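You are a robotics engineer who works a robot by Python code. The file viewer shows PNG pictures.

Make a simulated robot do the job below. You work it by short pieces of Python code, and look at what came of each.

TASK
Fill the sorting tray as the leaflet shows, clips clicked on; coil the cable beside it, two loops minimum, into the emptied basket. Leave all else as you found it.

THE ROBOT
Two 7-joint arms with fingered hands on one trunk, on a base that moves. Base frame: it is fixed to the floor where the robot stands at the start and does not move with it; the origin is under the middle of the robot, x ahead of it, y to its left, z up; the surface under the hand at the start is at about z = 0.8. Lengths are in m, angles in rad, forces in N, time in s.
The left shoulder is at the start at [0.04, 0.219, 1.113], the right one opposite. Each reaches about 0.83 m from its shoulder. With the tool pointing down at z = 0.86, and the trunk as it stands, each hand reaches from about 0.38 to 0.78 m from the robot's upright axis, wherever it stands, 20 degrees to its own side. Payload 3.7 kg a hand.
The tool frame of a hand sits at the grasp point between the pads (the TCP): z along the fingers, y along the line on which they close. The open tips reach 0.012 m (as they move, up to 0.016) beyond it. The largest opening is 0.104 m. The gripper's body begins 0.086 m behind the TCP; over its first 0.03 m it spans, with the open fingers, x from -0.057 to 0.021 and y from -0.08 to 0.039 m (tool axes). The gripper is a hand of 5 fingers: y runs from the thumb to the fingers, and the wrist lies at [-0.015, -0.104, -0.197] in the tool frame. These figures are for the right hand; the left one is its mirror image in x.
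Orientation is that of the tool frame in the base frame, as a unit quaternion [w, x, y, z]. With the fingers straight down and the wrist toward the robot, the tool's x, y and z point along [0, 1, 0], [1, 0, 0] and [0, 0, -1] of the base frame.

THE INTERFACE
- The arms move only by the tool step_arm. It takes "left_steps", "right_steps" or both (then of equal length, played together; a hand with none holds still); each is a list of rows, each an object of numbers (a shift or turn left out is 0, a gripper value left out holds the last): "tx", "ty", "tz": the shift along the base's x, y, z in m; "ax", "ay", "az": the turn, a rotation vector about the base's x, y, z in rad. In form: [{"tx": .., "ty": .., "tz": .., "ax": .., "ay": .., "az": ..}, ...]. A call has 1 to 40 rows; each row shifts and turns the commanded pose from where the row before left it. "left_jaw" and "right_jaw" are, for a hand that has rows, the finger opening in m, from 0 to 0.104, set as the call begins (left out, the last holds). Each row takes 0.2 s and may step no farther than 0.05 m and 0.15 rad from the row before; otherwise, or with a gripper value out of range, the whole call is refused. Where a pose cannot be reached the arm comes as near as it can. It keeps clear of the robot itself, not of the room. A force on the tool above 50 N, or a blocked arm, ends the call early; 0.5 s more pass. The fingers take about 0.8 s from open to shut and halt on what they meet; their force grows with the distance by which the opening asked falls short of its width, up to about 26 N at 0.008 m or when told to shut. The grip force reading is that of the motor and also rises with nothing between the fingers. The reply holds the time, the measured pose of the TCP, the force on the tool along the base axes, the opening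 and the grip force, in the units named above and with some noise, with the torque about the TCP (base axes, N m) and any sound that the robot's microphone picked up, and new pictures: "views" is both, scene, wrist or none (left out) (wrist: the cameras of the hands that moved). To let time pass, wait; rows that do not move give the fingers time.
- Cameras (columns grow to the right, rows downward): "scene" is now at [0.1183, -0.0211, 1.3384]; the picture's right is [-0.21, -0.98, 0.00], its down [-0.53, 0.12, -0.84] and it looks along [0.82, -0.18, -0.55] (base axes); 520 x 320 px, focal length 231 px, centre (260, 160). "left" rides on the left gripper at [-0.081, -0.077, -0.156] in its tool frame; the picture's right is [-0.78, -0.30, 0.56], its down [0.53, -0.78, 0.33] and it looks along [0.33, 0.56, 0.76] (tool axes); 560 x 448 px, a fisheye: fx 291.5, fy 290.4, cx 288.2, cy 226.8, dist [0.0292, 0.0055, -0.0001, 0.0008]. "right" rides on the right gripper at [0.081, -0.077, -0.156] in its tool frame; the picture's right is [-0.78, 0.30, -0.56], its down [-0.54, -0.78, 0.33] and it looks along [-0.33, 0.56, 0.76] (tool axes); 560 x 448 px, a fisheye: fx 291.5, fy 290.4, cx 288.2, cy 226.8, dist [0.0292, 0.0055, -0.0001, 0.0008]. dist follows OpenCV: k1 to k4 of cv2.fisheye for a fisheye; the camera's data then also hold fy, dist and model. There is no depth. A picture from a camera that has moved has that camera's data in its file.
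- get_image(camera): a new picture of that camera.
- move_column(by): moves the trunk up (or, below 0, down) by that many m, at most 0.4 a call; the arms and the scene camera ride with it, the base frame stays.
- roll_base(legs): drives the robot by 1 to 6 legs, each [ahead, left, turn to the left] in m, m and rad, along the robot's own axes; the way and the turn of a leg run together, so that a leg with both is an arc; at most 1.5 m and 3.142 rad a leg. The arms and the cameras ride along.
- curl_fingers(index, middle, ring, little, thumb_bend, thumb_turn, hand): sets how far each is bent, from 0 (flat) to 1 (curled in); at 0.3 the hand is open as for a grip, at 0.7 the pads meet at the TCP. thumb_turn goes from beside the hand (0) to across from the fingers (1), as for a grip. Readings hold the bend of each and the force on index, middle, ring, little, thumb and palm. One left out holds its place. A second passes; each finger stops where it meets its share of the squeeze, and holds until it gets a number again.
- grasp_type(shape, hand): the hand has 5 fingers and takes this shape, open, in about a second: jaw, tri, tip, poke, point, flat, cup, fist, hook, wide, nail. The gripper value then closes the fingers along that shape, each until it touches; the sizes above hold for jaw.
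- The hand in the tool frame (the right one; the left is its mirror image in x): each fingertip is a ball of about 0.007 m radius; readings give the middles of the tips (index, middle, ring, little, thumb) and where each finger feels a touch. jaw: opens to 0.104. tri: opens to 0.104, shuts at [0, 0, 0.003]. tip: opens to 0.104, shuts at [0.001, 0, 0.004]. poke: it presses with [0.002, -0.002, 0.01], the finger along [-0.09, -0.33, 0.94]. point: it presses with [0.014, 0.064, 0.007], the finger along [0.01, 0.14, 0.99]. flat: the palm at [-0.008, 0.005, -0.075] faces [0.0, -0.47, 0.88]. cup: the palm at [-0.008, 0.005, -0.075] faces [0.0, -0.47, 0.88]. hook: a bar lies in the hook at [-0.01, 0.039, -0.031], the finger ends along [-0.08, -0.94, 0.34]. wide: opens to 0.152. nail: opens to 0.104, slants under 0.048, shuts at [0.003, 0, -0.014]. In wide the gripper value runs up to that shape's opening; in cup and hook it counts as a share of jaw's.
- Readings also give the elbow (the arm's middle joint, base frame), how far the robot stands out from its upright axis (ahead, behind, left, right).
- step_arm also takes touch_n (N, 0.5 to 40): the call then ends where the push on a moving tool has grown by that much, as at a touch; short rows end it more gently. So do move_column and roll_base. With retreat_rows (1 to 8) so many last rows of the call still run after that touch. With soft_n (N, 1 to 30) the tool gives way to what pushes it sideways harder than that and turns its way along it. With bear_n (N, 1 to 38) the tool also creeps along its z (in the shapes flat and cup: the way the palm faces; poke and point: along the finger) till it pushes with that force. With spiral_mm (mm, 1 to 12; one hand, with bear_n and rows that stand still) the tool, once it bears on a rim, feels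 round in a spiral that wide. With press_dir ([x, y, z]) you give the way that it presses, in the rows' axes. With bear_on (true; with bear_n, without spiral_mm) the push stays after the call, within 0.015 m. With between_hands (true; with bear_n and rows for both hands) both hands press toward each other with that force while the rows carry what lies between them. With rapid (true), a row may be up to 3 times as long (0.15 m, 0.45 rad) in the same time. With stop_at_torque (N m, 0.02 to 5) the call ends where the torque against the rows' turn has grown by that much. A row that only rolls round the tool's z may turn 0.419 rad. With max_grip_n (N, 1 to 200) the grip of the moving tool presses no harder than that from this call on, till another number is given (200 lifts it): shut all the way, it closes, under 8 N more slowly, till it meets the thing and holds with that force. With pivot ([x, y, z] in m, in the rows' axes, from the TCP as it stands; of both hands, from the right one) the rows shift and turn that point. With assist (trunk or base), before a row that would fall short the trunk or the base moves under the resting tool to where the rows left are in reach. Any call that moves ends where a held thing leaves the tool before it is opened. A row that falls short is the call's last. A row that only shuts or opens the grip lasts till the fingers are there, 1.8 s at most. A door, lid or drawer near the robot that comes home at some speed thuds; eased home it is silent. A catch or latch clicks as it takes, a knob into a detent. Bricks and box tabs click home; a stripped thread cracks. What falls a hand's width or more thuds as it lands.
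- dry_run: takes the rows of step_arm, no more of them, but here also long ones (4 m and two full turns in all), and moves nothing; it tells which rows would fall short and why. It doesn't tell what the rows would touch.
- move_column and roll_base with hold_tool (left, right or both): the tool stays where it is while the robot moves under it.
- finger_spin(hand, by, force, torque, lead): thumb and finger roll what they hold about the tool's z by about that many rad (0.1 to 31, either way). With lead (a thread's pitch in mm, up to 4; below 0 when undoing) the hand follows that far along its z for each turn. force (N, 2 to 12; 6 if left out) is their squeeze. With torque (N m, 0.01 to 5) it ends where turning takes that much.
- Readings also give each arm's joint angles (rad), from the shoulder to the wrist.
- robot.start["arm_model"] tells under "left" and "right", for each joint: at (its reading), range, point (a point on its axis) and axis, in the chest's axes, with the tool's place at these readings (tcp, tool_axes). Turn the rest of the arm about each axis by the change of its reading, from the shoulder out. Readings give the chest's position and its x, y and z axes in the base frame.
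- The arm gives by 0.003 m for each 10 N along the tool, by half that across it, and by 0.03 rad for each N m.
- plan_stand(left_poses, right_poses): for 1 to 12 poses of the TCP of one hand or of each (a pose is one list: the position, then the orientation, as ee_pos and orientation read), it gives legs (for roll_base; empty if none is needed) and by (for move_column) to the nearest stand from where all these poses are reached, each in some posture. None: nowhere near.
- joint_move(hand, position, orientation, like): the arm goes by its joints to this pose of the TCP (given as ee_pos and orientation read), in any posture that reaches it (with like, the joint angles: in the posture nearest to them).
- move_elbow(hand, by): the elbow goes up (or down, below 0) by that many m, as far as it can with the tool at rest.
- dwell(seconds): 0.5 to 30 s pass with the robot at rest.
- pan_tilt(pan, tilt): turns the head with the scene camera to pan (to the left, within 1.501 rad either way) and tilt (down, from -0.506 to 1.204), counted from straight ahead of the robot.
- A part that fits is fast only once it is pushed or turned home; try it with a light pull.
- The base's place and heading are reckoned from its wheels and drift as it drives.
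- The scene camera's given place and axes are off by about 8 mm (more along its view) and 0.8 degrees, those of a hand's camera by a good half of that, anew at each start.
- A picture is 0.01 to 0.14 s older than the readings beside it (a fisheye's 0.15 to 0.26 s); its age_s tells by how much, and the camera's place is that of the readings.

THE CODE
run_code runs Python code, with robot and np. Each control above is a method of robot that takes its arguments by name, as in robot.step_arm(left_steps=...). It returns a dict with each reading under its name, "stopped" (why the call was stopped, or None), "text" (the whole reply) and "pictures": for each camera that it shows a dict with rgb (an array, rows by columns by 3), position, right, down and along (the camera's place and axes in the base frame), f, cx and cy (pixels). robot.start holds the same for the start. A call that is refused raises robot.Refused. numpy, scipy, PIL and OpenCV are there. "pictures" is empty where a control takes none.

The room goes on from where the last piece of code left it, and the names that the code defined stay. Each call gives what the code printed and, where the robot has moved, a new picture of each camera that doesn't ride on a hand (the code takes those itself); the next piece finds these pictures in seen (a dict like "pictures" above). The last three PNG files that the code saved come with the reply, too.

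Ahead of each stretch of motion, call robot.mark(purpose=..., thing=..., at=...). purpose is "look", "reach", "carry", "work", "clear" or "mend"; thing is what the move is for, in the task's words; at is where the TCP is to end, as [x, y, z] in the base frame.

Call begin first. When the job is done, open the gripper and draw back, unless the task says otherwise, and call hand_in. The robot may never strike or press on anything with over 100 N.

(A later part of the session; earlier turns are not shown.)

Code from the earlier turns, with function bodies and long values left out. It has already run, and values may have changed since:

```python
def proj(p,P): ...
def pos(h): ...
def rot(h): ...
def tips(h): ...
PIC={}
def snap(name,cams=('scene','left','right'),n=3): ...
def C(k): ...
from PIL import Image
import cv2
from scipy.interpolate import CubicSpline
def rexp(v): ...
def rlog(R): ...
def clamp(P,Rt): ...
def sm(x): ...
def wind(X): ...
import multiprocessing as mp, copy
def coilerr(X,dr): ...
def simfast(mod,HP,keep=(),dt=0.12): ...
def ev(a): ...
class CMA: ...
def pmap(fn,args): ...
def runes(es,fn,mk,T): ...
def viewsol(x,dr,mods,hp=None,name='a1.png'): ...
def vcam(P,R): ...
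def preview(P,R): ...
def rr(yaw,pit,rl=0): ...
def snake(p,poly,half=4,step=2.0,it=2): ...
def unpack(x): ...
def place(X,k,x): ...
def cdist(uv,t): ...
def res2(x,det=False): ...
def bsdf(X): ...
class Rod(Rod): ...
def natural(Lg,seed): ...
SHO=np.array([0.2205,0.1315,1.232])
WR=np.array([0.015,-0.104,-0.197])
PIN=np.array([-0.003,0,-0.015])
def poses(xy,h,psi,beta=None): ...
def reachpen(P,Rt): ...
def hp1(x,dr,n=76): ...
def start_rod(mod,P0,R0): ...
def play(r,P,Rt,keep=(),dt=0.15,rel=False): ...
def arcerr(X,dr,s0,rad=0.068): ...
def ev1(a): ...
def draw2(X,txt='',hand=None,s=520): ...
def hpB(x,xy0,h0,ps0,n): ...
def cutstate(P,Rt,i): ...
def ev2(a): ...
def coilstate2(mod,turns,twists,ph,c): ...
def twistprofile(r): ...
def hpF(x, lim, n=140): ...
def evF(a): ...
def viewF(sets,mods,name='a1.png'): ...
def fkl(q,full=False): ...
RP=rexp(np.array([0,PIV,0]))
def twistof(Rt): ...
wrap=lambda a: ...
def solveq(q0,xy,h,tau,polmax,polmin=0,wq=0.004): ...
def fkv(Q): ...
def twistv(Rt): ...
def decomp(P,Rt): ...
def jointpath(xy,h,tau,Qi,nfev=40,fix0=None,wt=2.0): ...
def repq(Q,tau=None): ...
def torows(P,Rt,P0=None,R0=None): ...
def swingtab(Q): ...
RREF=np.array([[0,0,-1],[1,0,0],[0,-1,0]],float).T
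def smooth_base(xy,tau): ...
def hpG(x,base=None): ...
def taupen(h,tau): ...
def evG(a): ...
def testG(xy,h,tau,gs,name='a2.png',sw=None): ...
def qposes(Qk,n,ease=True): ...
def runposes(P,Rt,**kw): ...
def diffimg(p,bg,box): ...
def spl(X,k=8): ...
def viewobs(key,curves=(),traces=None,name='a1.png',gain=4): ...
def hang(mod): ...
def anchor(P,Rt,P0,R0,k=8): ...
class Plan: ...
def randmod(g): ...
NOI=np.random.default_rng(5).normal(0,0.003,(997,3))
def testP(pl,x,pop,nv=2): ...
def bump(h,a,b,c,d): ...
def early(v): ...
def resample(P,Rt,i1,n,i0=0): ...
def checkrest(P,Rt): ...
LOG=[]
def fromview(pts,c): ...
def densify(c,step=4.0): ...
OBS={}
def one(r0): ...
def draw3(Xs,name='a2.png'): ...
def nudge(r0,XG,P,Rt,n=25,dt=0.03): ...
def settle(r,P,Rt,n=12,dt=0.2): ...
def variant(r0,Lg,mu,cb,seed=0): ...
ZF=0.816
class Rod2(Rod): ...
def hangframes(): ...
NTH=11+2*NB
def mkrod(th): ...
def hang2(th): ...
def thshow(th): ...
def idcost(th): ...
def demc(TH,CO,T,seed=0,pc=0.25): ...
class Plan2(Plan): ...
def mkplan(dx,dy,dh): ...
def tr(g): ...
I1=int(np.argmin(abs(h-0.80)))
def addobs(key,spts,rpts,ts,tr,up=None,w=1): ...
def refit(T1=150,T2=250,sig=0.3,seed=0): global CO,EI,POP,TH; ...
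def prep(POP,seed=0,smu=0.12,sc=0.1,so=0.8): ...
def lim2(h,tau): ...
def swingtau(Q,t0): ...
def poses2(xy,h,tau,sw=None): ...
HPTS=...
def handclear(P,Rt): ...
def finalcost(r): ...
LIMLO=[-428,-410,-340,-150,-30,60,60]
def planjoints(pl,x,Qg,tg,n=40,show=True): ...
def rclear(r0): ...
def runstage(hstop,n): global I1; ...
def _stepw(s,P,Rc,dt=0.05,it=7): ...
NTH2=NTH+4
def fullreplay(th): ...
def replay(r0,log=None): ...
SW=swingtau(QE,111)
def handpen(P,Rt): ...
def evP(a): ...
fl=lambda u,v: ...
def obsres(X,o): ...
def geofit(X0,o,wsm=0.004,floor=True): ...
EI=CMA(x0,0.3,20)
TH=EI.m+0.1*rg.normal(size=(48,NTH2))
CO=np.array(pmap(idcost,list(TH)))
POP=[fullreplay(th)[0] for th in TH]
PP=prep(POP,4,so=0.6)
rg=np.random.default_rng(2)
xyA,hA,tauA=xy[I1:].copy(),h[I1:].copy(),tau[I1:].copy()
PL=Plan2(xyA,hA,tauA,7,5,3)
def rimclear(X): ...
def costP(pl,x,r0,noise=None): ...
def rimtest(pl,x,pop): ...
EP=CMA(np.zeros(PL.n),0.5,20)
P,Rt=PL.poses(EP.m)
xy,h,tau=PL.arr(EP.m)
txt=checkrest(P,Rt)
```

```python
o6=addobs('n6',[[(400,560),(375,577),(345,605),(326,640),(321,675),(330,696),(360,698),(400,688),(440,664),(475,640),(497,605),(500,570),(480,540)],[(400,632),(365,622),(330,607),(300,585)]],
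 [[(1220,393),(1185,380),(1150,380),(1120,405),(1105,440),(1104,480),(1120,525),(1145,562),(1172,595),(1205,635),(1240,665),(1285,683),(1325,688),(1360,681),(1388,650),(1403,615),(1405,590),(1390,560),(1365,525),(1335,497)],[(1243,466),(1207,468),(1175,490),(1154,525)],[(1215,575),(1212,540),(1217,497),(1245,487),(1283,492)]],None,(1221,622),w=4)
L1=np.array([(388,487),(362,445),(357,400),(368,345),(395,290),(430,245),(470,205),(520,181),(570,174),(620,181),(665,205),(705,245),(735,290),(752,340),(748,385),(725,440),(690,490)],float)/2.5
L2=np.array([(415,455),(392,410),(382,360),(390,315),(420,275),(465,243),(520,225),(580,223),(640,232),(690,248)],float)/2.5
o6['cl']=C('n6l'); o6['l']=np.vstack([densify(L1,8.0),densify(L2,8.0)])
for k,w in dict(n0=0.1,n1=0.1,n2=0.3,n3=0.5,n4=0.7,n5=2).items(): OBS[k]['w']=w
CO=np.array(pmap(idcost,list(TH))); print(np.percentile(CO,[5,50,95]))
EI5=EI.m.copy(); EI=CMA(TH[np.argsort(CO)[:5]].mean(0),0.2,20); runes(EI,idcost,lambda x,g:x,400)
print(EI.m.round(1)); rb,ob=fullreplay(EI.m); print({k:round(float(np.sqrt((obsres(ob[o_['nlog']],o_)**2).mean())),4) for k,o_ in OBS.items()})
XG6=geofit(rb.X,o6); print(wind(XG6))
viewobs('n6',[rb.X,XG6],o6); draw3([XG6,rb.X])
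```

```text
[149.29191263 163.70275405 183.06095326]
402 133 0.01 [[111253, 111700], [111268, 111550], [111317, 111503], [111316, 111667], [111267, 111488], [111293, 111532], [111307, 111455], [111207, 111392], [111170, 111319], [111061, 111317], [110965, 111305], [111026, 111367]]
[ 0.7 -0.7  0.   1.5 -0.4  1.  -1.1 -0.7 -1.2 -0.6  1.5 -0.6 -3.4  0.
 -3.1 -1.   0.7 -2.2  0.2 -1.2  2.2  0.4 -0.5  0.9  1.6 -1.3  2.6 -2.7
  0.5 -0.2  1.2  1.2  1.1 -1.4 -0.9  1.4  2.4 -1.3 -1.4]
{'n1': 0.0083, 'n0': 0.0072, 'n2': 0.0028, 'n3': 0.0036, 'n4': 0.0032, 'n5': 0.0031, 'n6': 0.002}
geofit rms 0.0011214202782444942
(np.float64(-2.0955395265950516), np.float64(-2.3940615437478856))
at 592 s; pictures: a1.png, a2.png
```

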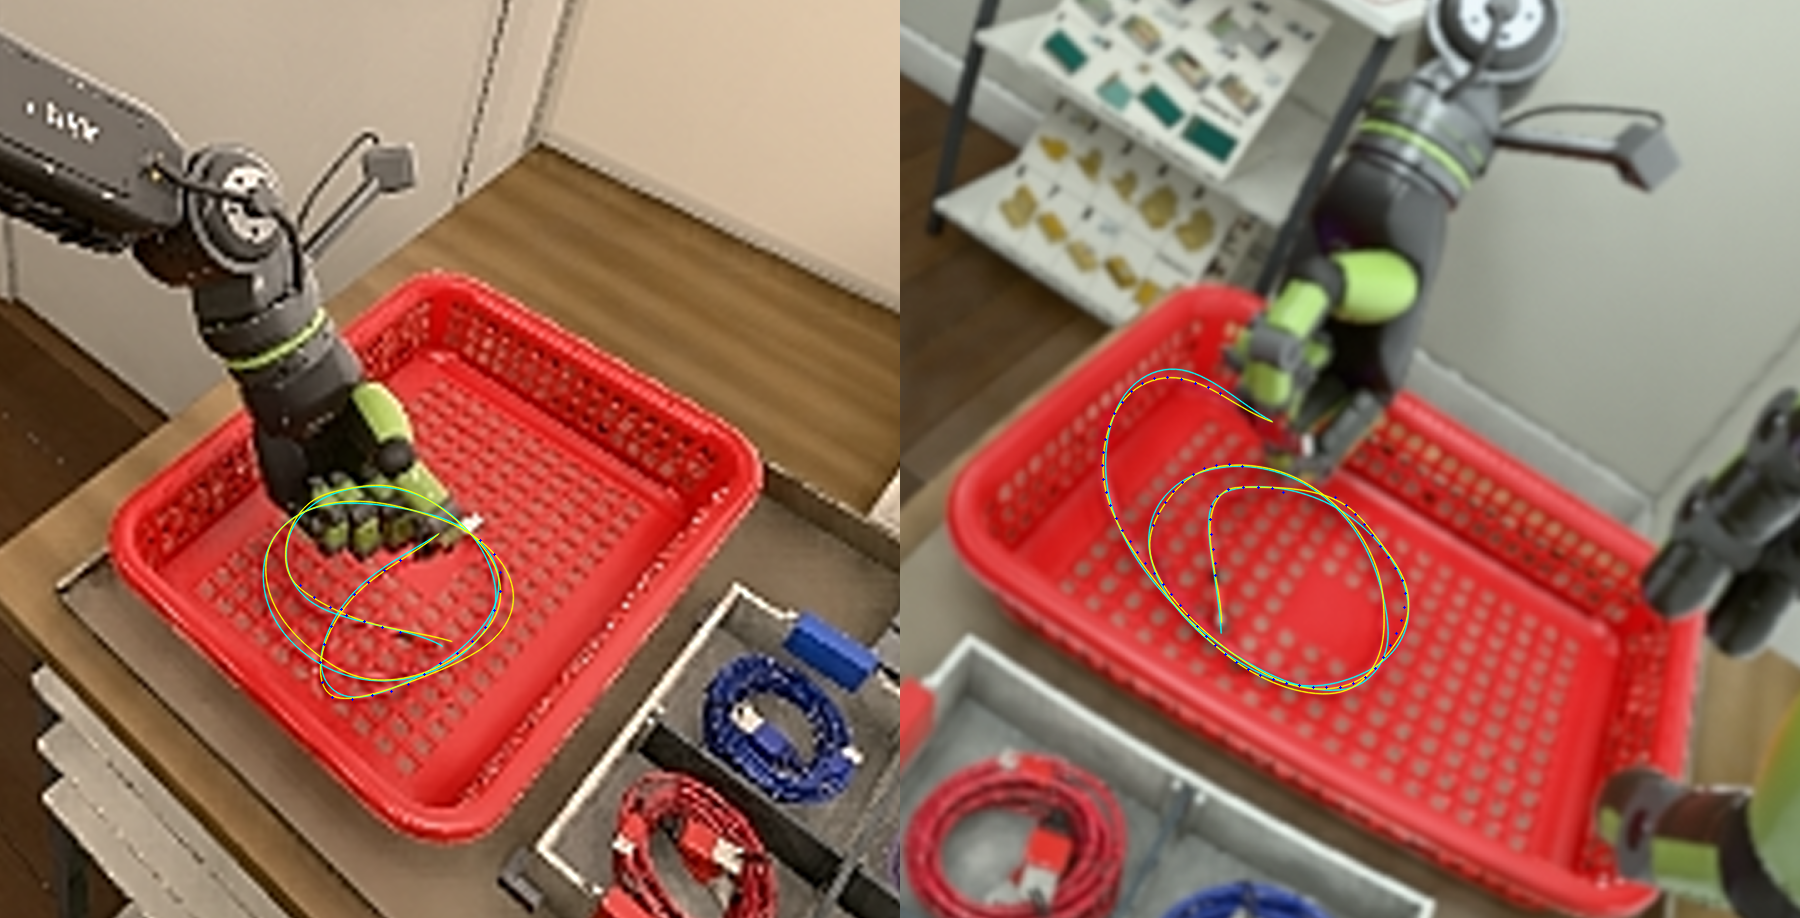

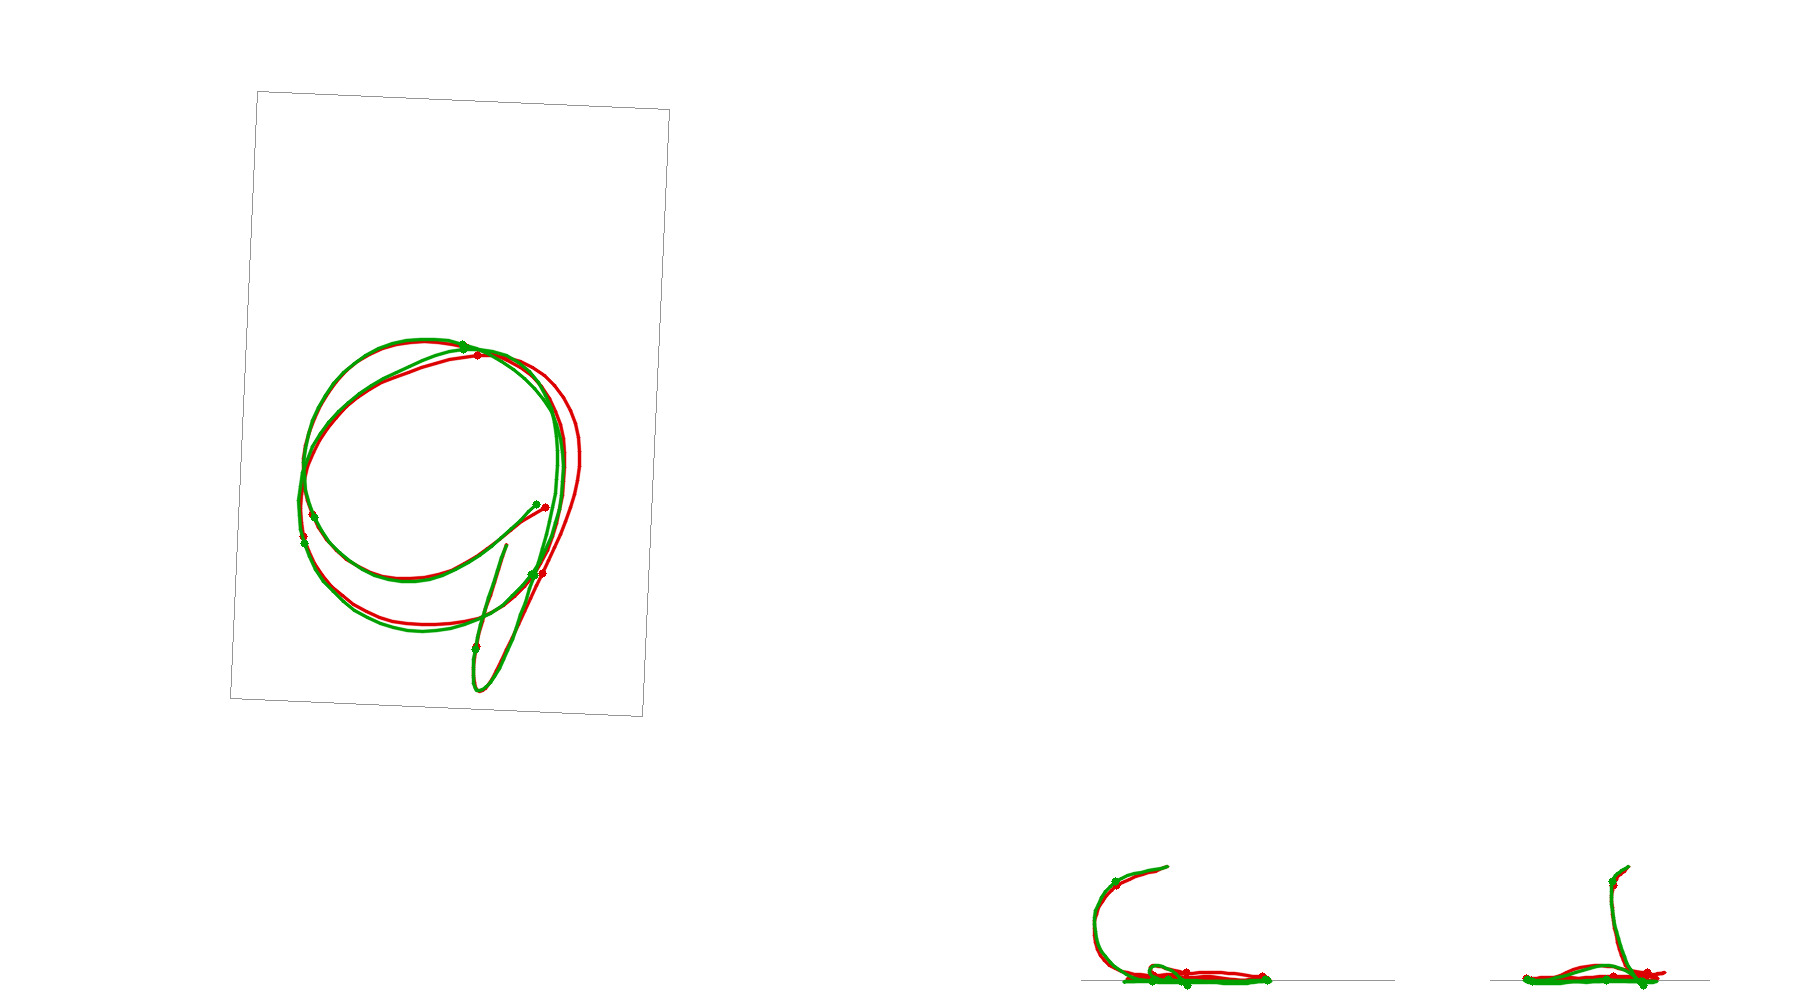

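```python
rg=np.random.default_rng(8)
TH=EI.m+0.08*rg.normal(size=(32,NTH2)); TH[:,NTH+2:NTH+4]+=0.2*rg.normal(size=(32,2)); CO=np.array(pmap(idcost,list(TH))); demc(TH,CO,200,seed=13)
POP=[fullreplay(th)[0] for th in TH]; PP=prep(POP,5,so=0.8)
for r in PP: r.Rp=r.Rp@rexp(np.radians([0,3*rg.normal(),3*rg.normal()]))
xyA,hA,tauA=xy[I1:].copy(),h[I1:].copy(),tau[I1:].copy(); print(len(hA))
PL=Plan2(xyA,hA,tauA,4,3,3); PL.Bh=PL.Bx[:,-3:]
def energy(r):
    O=rlog(r.R[:-1].transpose(0,2,1)@r.R[1:]); d=O-r.O0; return 0.5*(r.K*d*d).sum()+r.w@(r.X[:,2]-ZF)
def dynrel(r,P,Rt,dt=0.006,n=90,damp=0.995,every=6):
    r=copy.copy(r); Pc,Rc=clamp(P,Rt); r.held=False; r.V=r.V*0; fr=[r.X.copy()]; r.rim=0
    for i in range(n):
        r.V=r.V*damp/0.9; r.step(Pc,Rc,dt=dt,it=5)
        if (i+1)%every==0: fr.append(r.X.copy())
    for i in range(6): r.step(Pc,Rc,dt=0.1,it=6)
    return r,fr+[r.X.copy()]
def testD(P,Rt,pop,nv=3,name='a1.png'):
    def one(r0):
        r=copy.copy(r0); play(r,P,Rt); play(r,np.tile(P[-1],(2,1)),np.tile(Rt[-1],(2,1,1)),dt=0.3); e0=energy(r); r,fr=dynrel(r,P[-1],Rt[-1]); return fr,r.rim,e0-energy(r),max(X[:4,2].max() for X in fr)-ZF
    out=pmap(one,list(pop)); ims=[]; rows=[]
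    for j,(fr,rim,de,hm) in enumerate(out):
        X=fr[-1]; im=draw2(X,'%.2f %.2f r%d'%(*np.abs(wind(X)),rim)); cv2.putText(im,'%.3f %.3f'%(de,hm),(2,220),0,0.4,(0,0,0),1,cv2.LINE_AA); ims.append(im)
        if j<nv: rows.append(np.hstack([draw2(X,'h%.3f'%(X[0,2]-ZF)) for X in fr[:11]+fr[-1:]]))
    ims+=[ims[0]*0+255]*(-len(ims)%12)
    Image.fromarray(np.vstack(rows+[np.hstack(ims[i:i+12]) for i in range(0,len(ims),12)])).save(name)
    W_=np.array([np.abs(wind(o[0][-1])) for o in out]); print('ok',np.mean((W_[:,0]>2.2)&(W_[:,1]>2.0)),np.median(W_,0),W_.min(0),'dE',np.median([o[2] for o in out]))
P,Rt=PL.poses(np.zeros(PL.n)); testD(P,Rt,PP)
```

```text
acc 0.37 gens 45 cost [116.4 118.8 123.5]
mean [ 0.7 -0.7  0.   1.5 -0.4  1.  -1.1 -0.7 -1.2 -0.6  1.5] sd [0.1 0.1 0.1 0.1 0.2 0.1 0.1 0.1 0.1 0.1 0.2] 0.14
20
ok 1.0 [2.57242262 2.28224978] [2.55434129 2.25930111] dE 0.06041883140845036
at 592 s; pictures: a1.png
```

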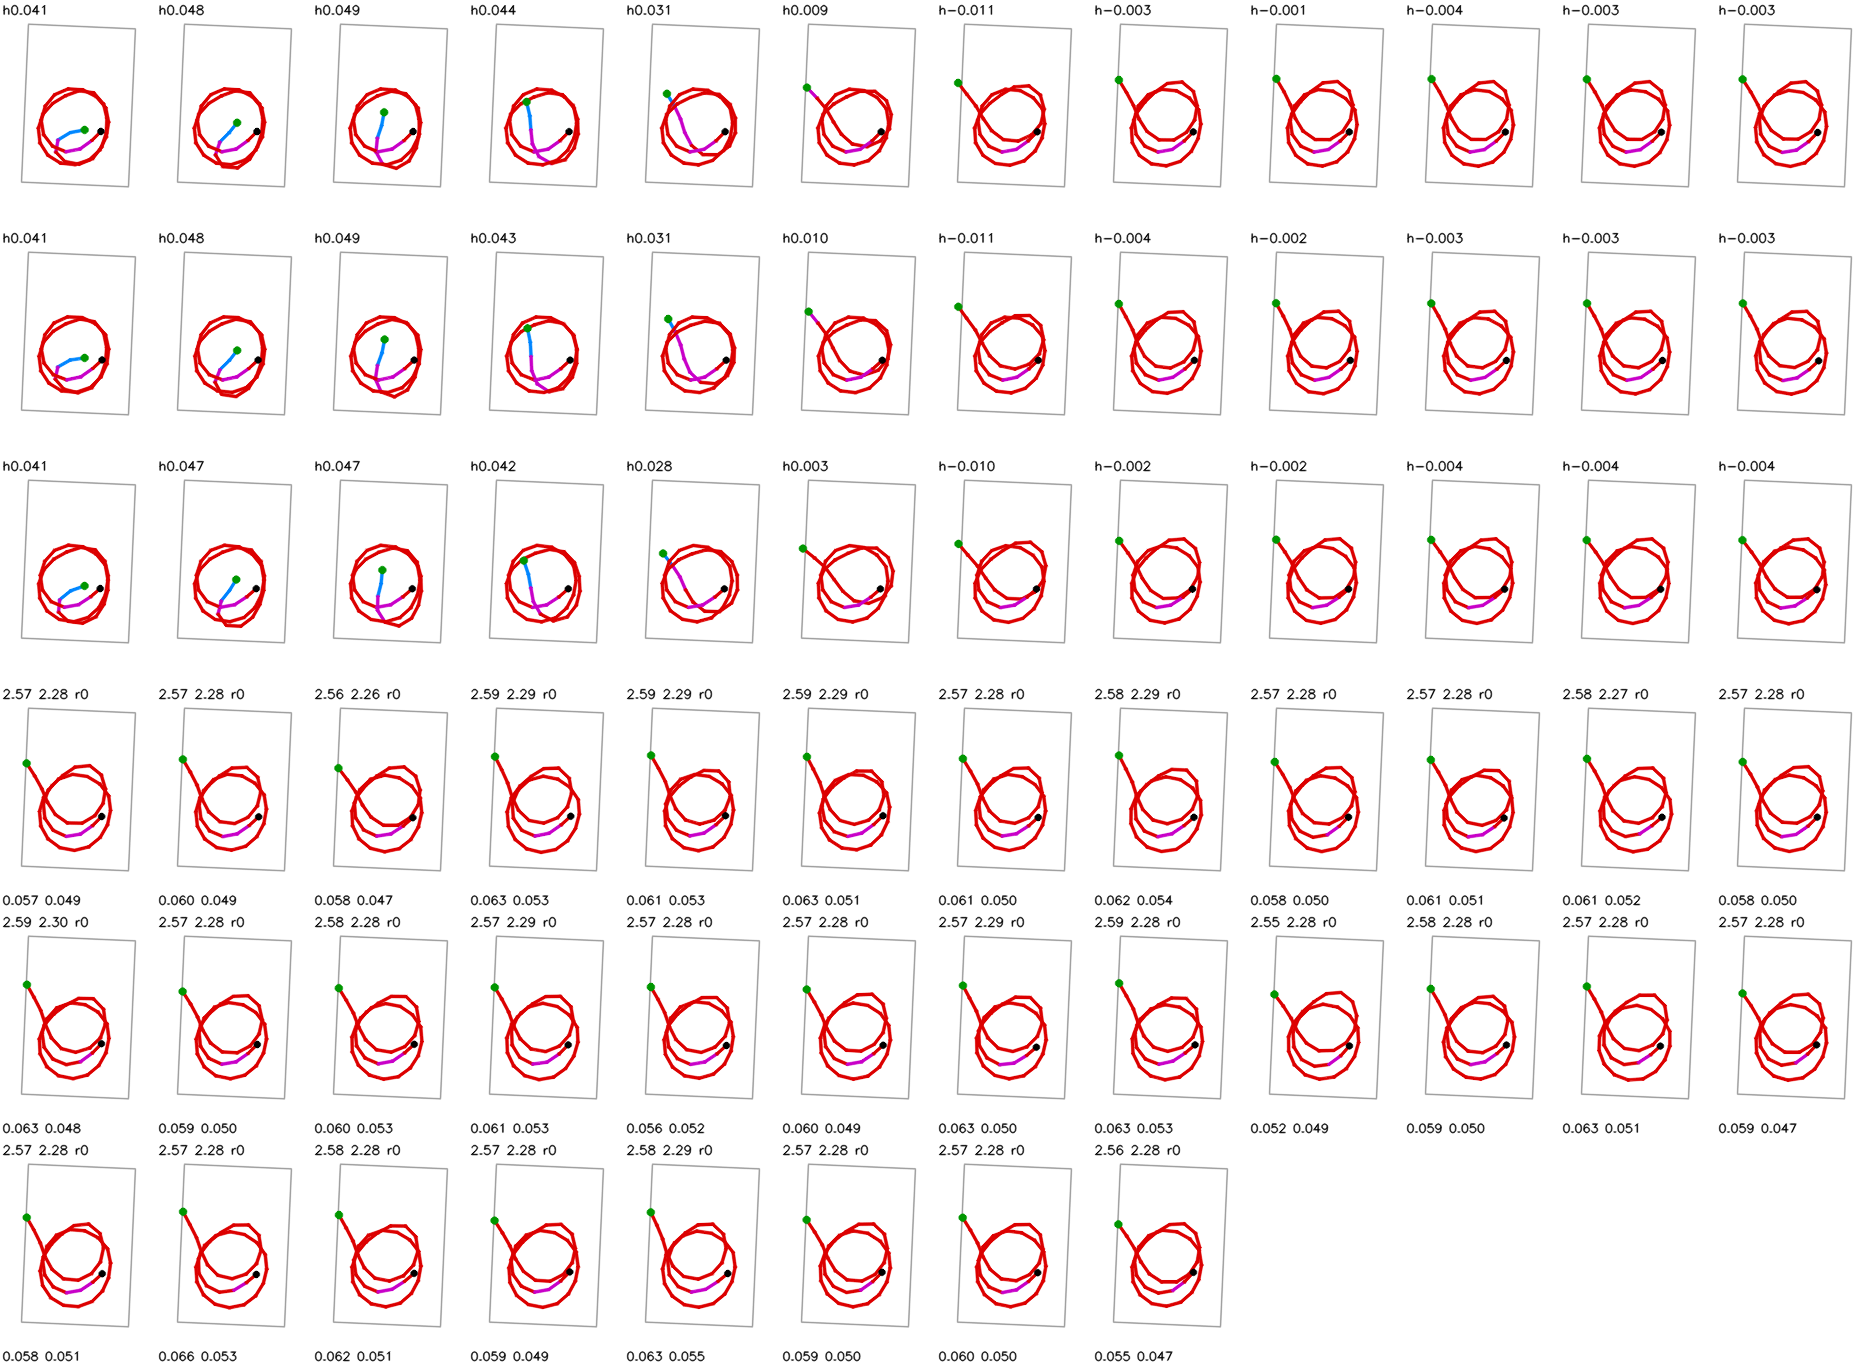

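```python
class Plan3:
    def __init__(s,n=18):
        s.P0,s.R0=pos('left').copy(),rot('left').copy(); s.N=n; u=np.linspace(0,1,n)
        s.B=CubicSpline([0,0.5,1],np.eye(3),bc_type='natural')(u)[:,1:]; s.u=u
        s.c0=s.P0+s.R0@PIN; s.c1=np.array([0.685,0.135,ZF+0.035]); s.t0,s.t1=tauA[0],-400
        s.pol0,s.az0=np.interp(s.t0,SW[0],SW[1]),np.interp(s.t0,SW[0],SW[2]); s.n=12
    def arr(s,x):
        x=x.reshape(2,6); d=s.B@x; u=s.u
        c=s.c0+np.outer(u,s.c1-s.c0)+d[:,:3]*[0.02,0.02,0.01]
        return c,s.t0+u*(s.t1-s.t0)+15*d[:,3],s.pol0+u*(87-s.pol0)+10*d[:,4],s.az0+u*(131-s.az0)+15*d[:,5]
    def poses(s,x):
        c,tau,pol,az=s.arr(x); pol=np.radians(pol); az=np.radians(tau+az)
        a=np.c_[np.sin(az),-np.cos(az),0*az]*pol[:,None]; Rt=rexp(a)@rexp(np.outer(np.radians(tau),[0,0,1]))@RREF@RP.T
        return anchor(c-Rt@PIN,Rt,s.P0,s.R0)
def cost3(x,r0,g):
    P,Rt=P3.poses(x); c,tau,pol,az=P3.arr(x); r=copy.copy(r0); r.rim=0
    e=0.5*handpen(P,Rt)+2e-4*max(-418-tau.min(),0)+0.3*max(np.linalg.norm(P+Rt@WR-SHO,axis=1).max()-0.597,0)+0.0001*np.mean(x**2)+0.0005*np.sum((x[:6]-0.5*x[6:])**2)
    w=sm(np.arange(len(P))/10); P=P+np.outer(w,0.6*NOI[g%997][:3]*[1,1,0])
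    play(r,P,Rt); e0=energy(r); r1=copy.copy(r); play(r1,P[-1:],Rt[-1:],rel=True)
    r2=dynrel(r,P[-1],Rt[-1],dt=0.012,n=25,damp=1.0)[0] if g%2 else r1
    e+=finalcost(r2)+0.15*arcerr(r2.X,-1,0,0.063)+0.15*(e0-energy(r1))+0.1*(c[-1,2]-ZF)+0.004*(1+Rt[-1][2,2])
    return e if np.isfinite(e) else 1
P3=Plan3()
def ev3(a): return np.mean([min(cost3(a[0],PP[(g*7)%len(PP)],g),0.15) for g in a[1]])
E3=CMA(np.zeros(12),0.8,16); runes(E3,ev3,lambda x,g:(x,(4*g,4*g+1,4*g+2,4*g+3)),300)
P,Rt=P3.poses(E3.m); c,t_,pol,az=P3.arr(E3.m)
for i in (0,4,8,13,17): print((c[i]-[0,0,ZF]).round(3),int(t_[i]),int(pol[i]),int(az[i]),Rt[i].T.round(2).tolist())
print(handpen(P,Rt),checkrest(P,Rt)); testD(P,Rt,PP)
```

```text
301 97 0.07 [[36, 37], [36, 36], [37, 38], [36, 37], [38, 38], [34, 34], [35, 36], [34, 35], [36, 37], [35, 36], [37, 38], [36, 37]]
[0.657 0.109 0.114] -368 76 159 [[-0.92, 0.27, -0.3], [0.36, 0.2, -0.91], [-0.18, -0.94, -0.28]]
[0.665 0.11  0.088] -369 80 149 [[-0.85, 0.46, -0.27], [0.44, 0.3, -0.85], [-0.31, -0.84, -0.45]]
[0.675 0.114 0.063] -368 85 138 [[-0.75, 0.62, -0.22], [0.54, 0.39, -0.75], [-0.38, -0.68, -0.63]]
[0.693 0.127 0.036] -361 96 124 [[-0.64, 0.76, -0.08], [0.66, 0.49, -0.57], [-0.39, -0.42, -0.82]]
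[0.711 0.141 0.016] -354 105 113 [[-0.55, 0.83, 0.07], [0.76, 0.53, -0.38], [-0.35, -0.15, -0.92]]
0.0 every row is in reach

ok 1.0 [2.53613032 2.23536716] [2.52231585 2.22150737] dE 0.07288178469129464
at 592 s; pictures: scene, a1.png
```

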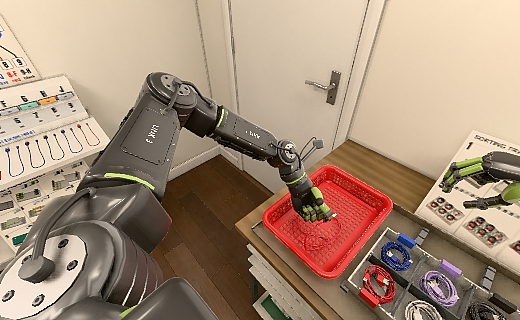

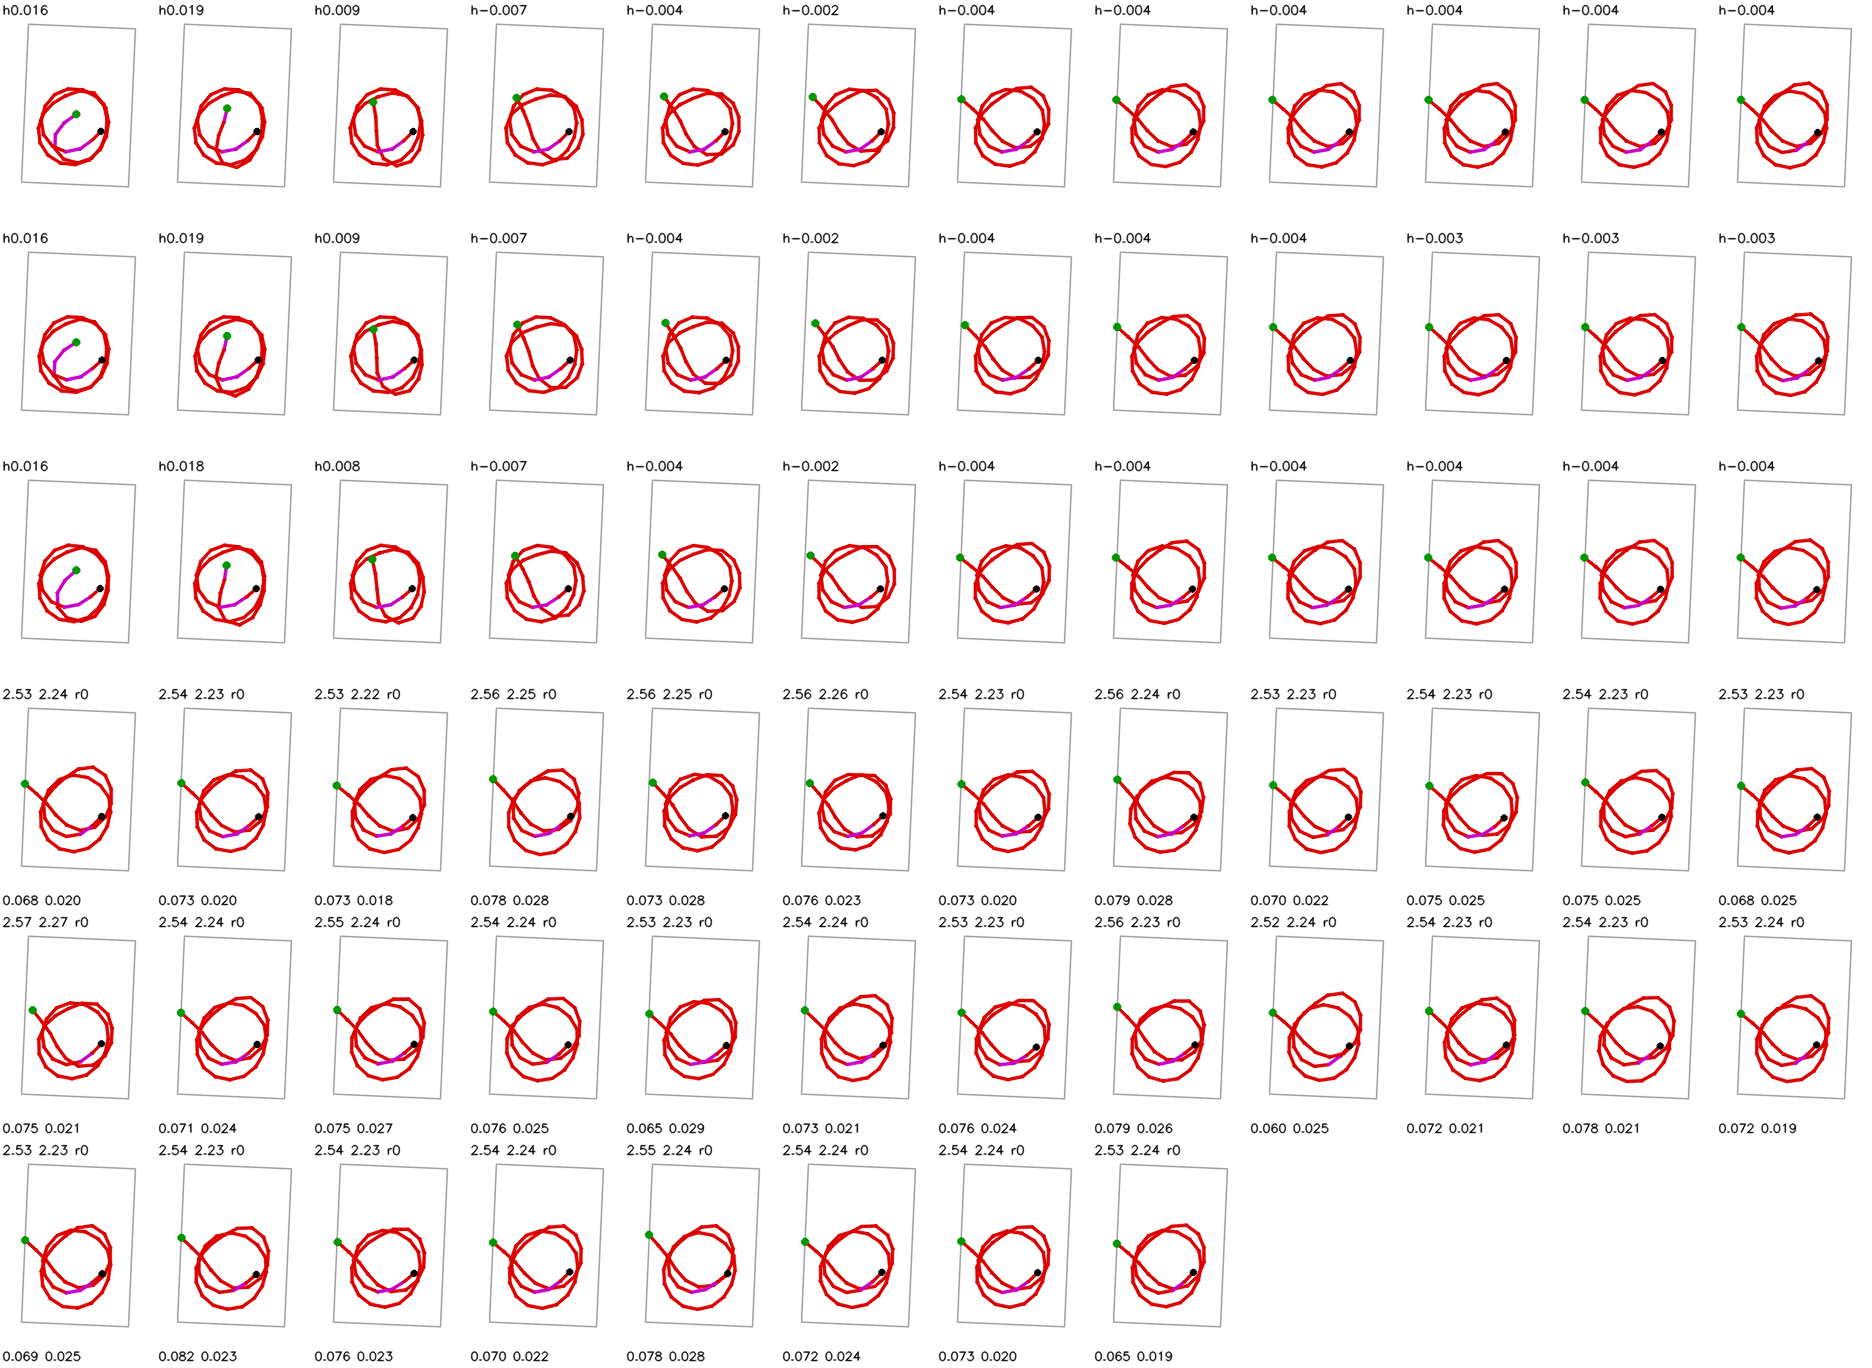

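```python
PW=prep(POP+POP,9,smu=0.25,sc=0.25,so=1.2)
rg=np.random.default_rng(3)
for r in PW: r.Rp=r.Rp@rexp(np.radians([8*rg.normal(),3*rg.normal(),3*rg.normal()]))
Pn,Rn=pos('left'),rot('left')
PW=[settle(r,Pn,Rn,4) for r in PW]
PW=[r for r in PW if np.sqrt(((r.X-XG6)**2).sum(1).mean())<0.016]; print(len(PW))
def summary(P,Rt,pop):
    def one(r0):
        r=copy.copy(r0); play(r,P,Rt); X0=r.X.copy(); e0=energy(r); r1=copy.copy(r); play(r1,P[-1:],Rt[-1:],rel=True); r2=dynrel(r,P[-1],Rt[-1],dt=0.008,n=50,damp=1.0)[0]
        return np.r_[np.abs(wind(r1.X)),np.abs(wind(r2.X)),arcerr(r1.X,-1,0,0.063),arcerr(r2.X,-1,0,0.063),arcerr(X0,-1,0.25,0.063),e0-energy(r1)]
    o=np.array(pmap(one,list(pop))); return 'ok %.2f %.2f'%(np.mean((o[:,0]>2.2)&(o[:,1]>2)),np.mean((o[:,2]>2.2)&(o[:,3]>2))),np.median(o,0).round(3).tolist(),np.percentile(o[:,4:7],90,axis=0).round(3).tolist()
print('A',summary(*PL.poses(np.zeros(PL.n)),PW))
for dt_,daz in [(0,0),(-15,3),(-30,6),(-45,6),(-20,15)]:
    x=E3.m.copy(); x[9]+=dt_/15; x[3]+=dt_/30; x[11]+=daz/15; x[5]+=daz/30; x[8]+=0.5
    P,Rt=P3.poses(x); print(dt_,daz,summary(P,Rt,PW),round(handpen(P,Rt),4),checkrest(P,Rt)[:80].strip())
```

```text
61
A ('ok 0.98 1.00', [2.53, 2.248, 2.579, 2.284, 0.027, 0.028, 0.02, 0.06], [0.031, 0.036, 0.026])
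0 0 ('ok 0.98 0.98', [2.529, 2.247, 2.552, 2.247, 0.027, 0.029, 0.02, 0.073], [0.034, 0.035, 0.026]) 0.0 every row is in reach
-15 3 ('ok 0.98 0.98', [2.544, 2.257, 2.562, 2.253, 0.025, 0.028, 0.02, 0.073], [0.031, 0.035, 0.026]) 0.0 every row is in reach
-30 6 ('ok 0.98 0.98', [2.557, 2.27, 2.578, 2.265, 0.023, 0.027, 0.02, 0.073], [0.03, 0.034, 0.026]) 0.0 every row is in reach
-45 6 ('ok 0.98 0.98', [2.566, 2.28, 2.593, 2.284, 0.024, 0.027, 0.02, 0.075], [0.029, 0.035, 0.027]) 0.0 every row is in reach
-20 15 ('ok 0.98 0.98', [2.534, 2.251, 2.556, 2.248, 0.026, 0.029, 0.02, 0.066], [0.031, 0.035, 0.026]) 0.009 every row is in reach
at 592 s; pictures: scene
```

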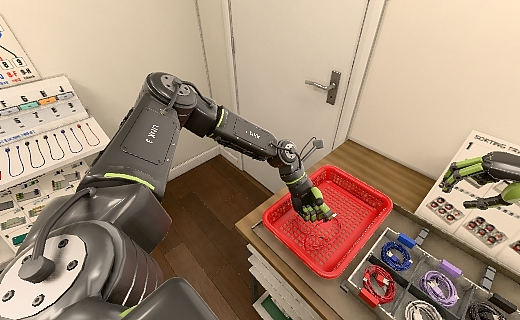

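```python
x=E3.m.copy(); dt_,daz=-20,2; x[9]+=dt_/15; x[3]+=dt_/30; x[11]+=daz/15; x[5]+=daz/30; x[8]+=0.7
P,Rt=P3.poses(x); c,tau,pol,az=P3.arr(x); h=c[:,2]-ZF
print(c[-1],tau[-1],Rt[-1].T.round(2),handpen(P,Rt))
Q=(P[:,None,:]+np.einsum('nab,kb->nka',Rt,HPTS)); print('lowest hand pts',(Q[-1,:,2]-ZF).round(3))
runstage(h[-1],18)
snap('n7',cams=('scene','right','left'),n=4)
PRED=[replay(r,LOG[-1:]) for r in PP[:4]]
viewobs('n7',[r.X for r in PRED[:1]])
p=PIC['n7l']; s=2.5; o=cv2.resize(p['rgb'],None,fx=s,fy=s,interpolation=cv2.INTER_CUBIC)
u=(np.asarray(proj(C('n7l'),spl(PRED[0].X)))+0.5)*s; cv2.polylines(o,[(u*16).astype(np.int32)],False,(0,255,255),1,cv2.LINE_AA,4); Image.fromarray(o).save('a3.png')
print(tips('left')-[0,0,ZF])
```

```text
[0.71125578 0.1411681  0.8392493 ] -374.6719197332055 [[-0.27  0.96  0.07]
 [ 0.87  0.28 -0.41]
 [-0.41 -0.05 -0.91]] 0.0
lowest hand pts [0.014 0.018 0.038 0.038 0.061 0.087 0.036 0.055 0.06  0.022 0.089 0.072
 0.132 0.134 0.157 0.178]
17 every row is in reach
left fingertips at the last pose, as n 0.009 0.092
stopped None err [-0.6 -0.4  1.3] [-0.1  0.3 -0.5] q [1.548, 0.532, -2.182, 1.361, -1.737, 0.927, -1.944] gap 0.0101 F [-0.2, -1.1, 0.6] chest [0.1942, -0.0848, 1.2357] 595.6
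[[0.71972485 0.14262052 0.01930951]
 [0.72254877 0.15202272 0.06476591]
 [0.72030585 0.16766253 0.07392645]
 [0.71776858 0.18048499 0.07939974]
 [0.69934612 0.13578666 0.03028291]]
at 596 s; pictures: scene, a1.png, a2.png, a3.png
```

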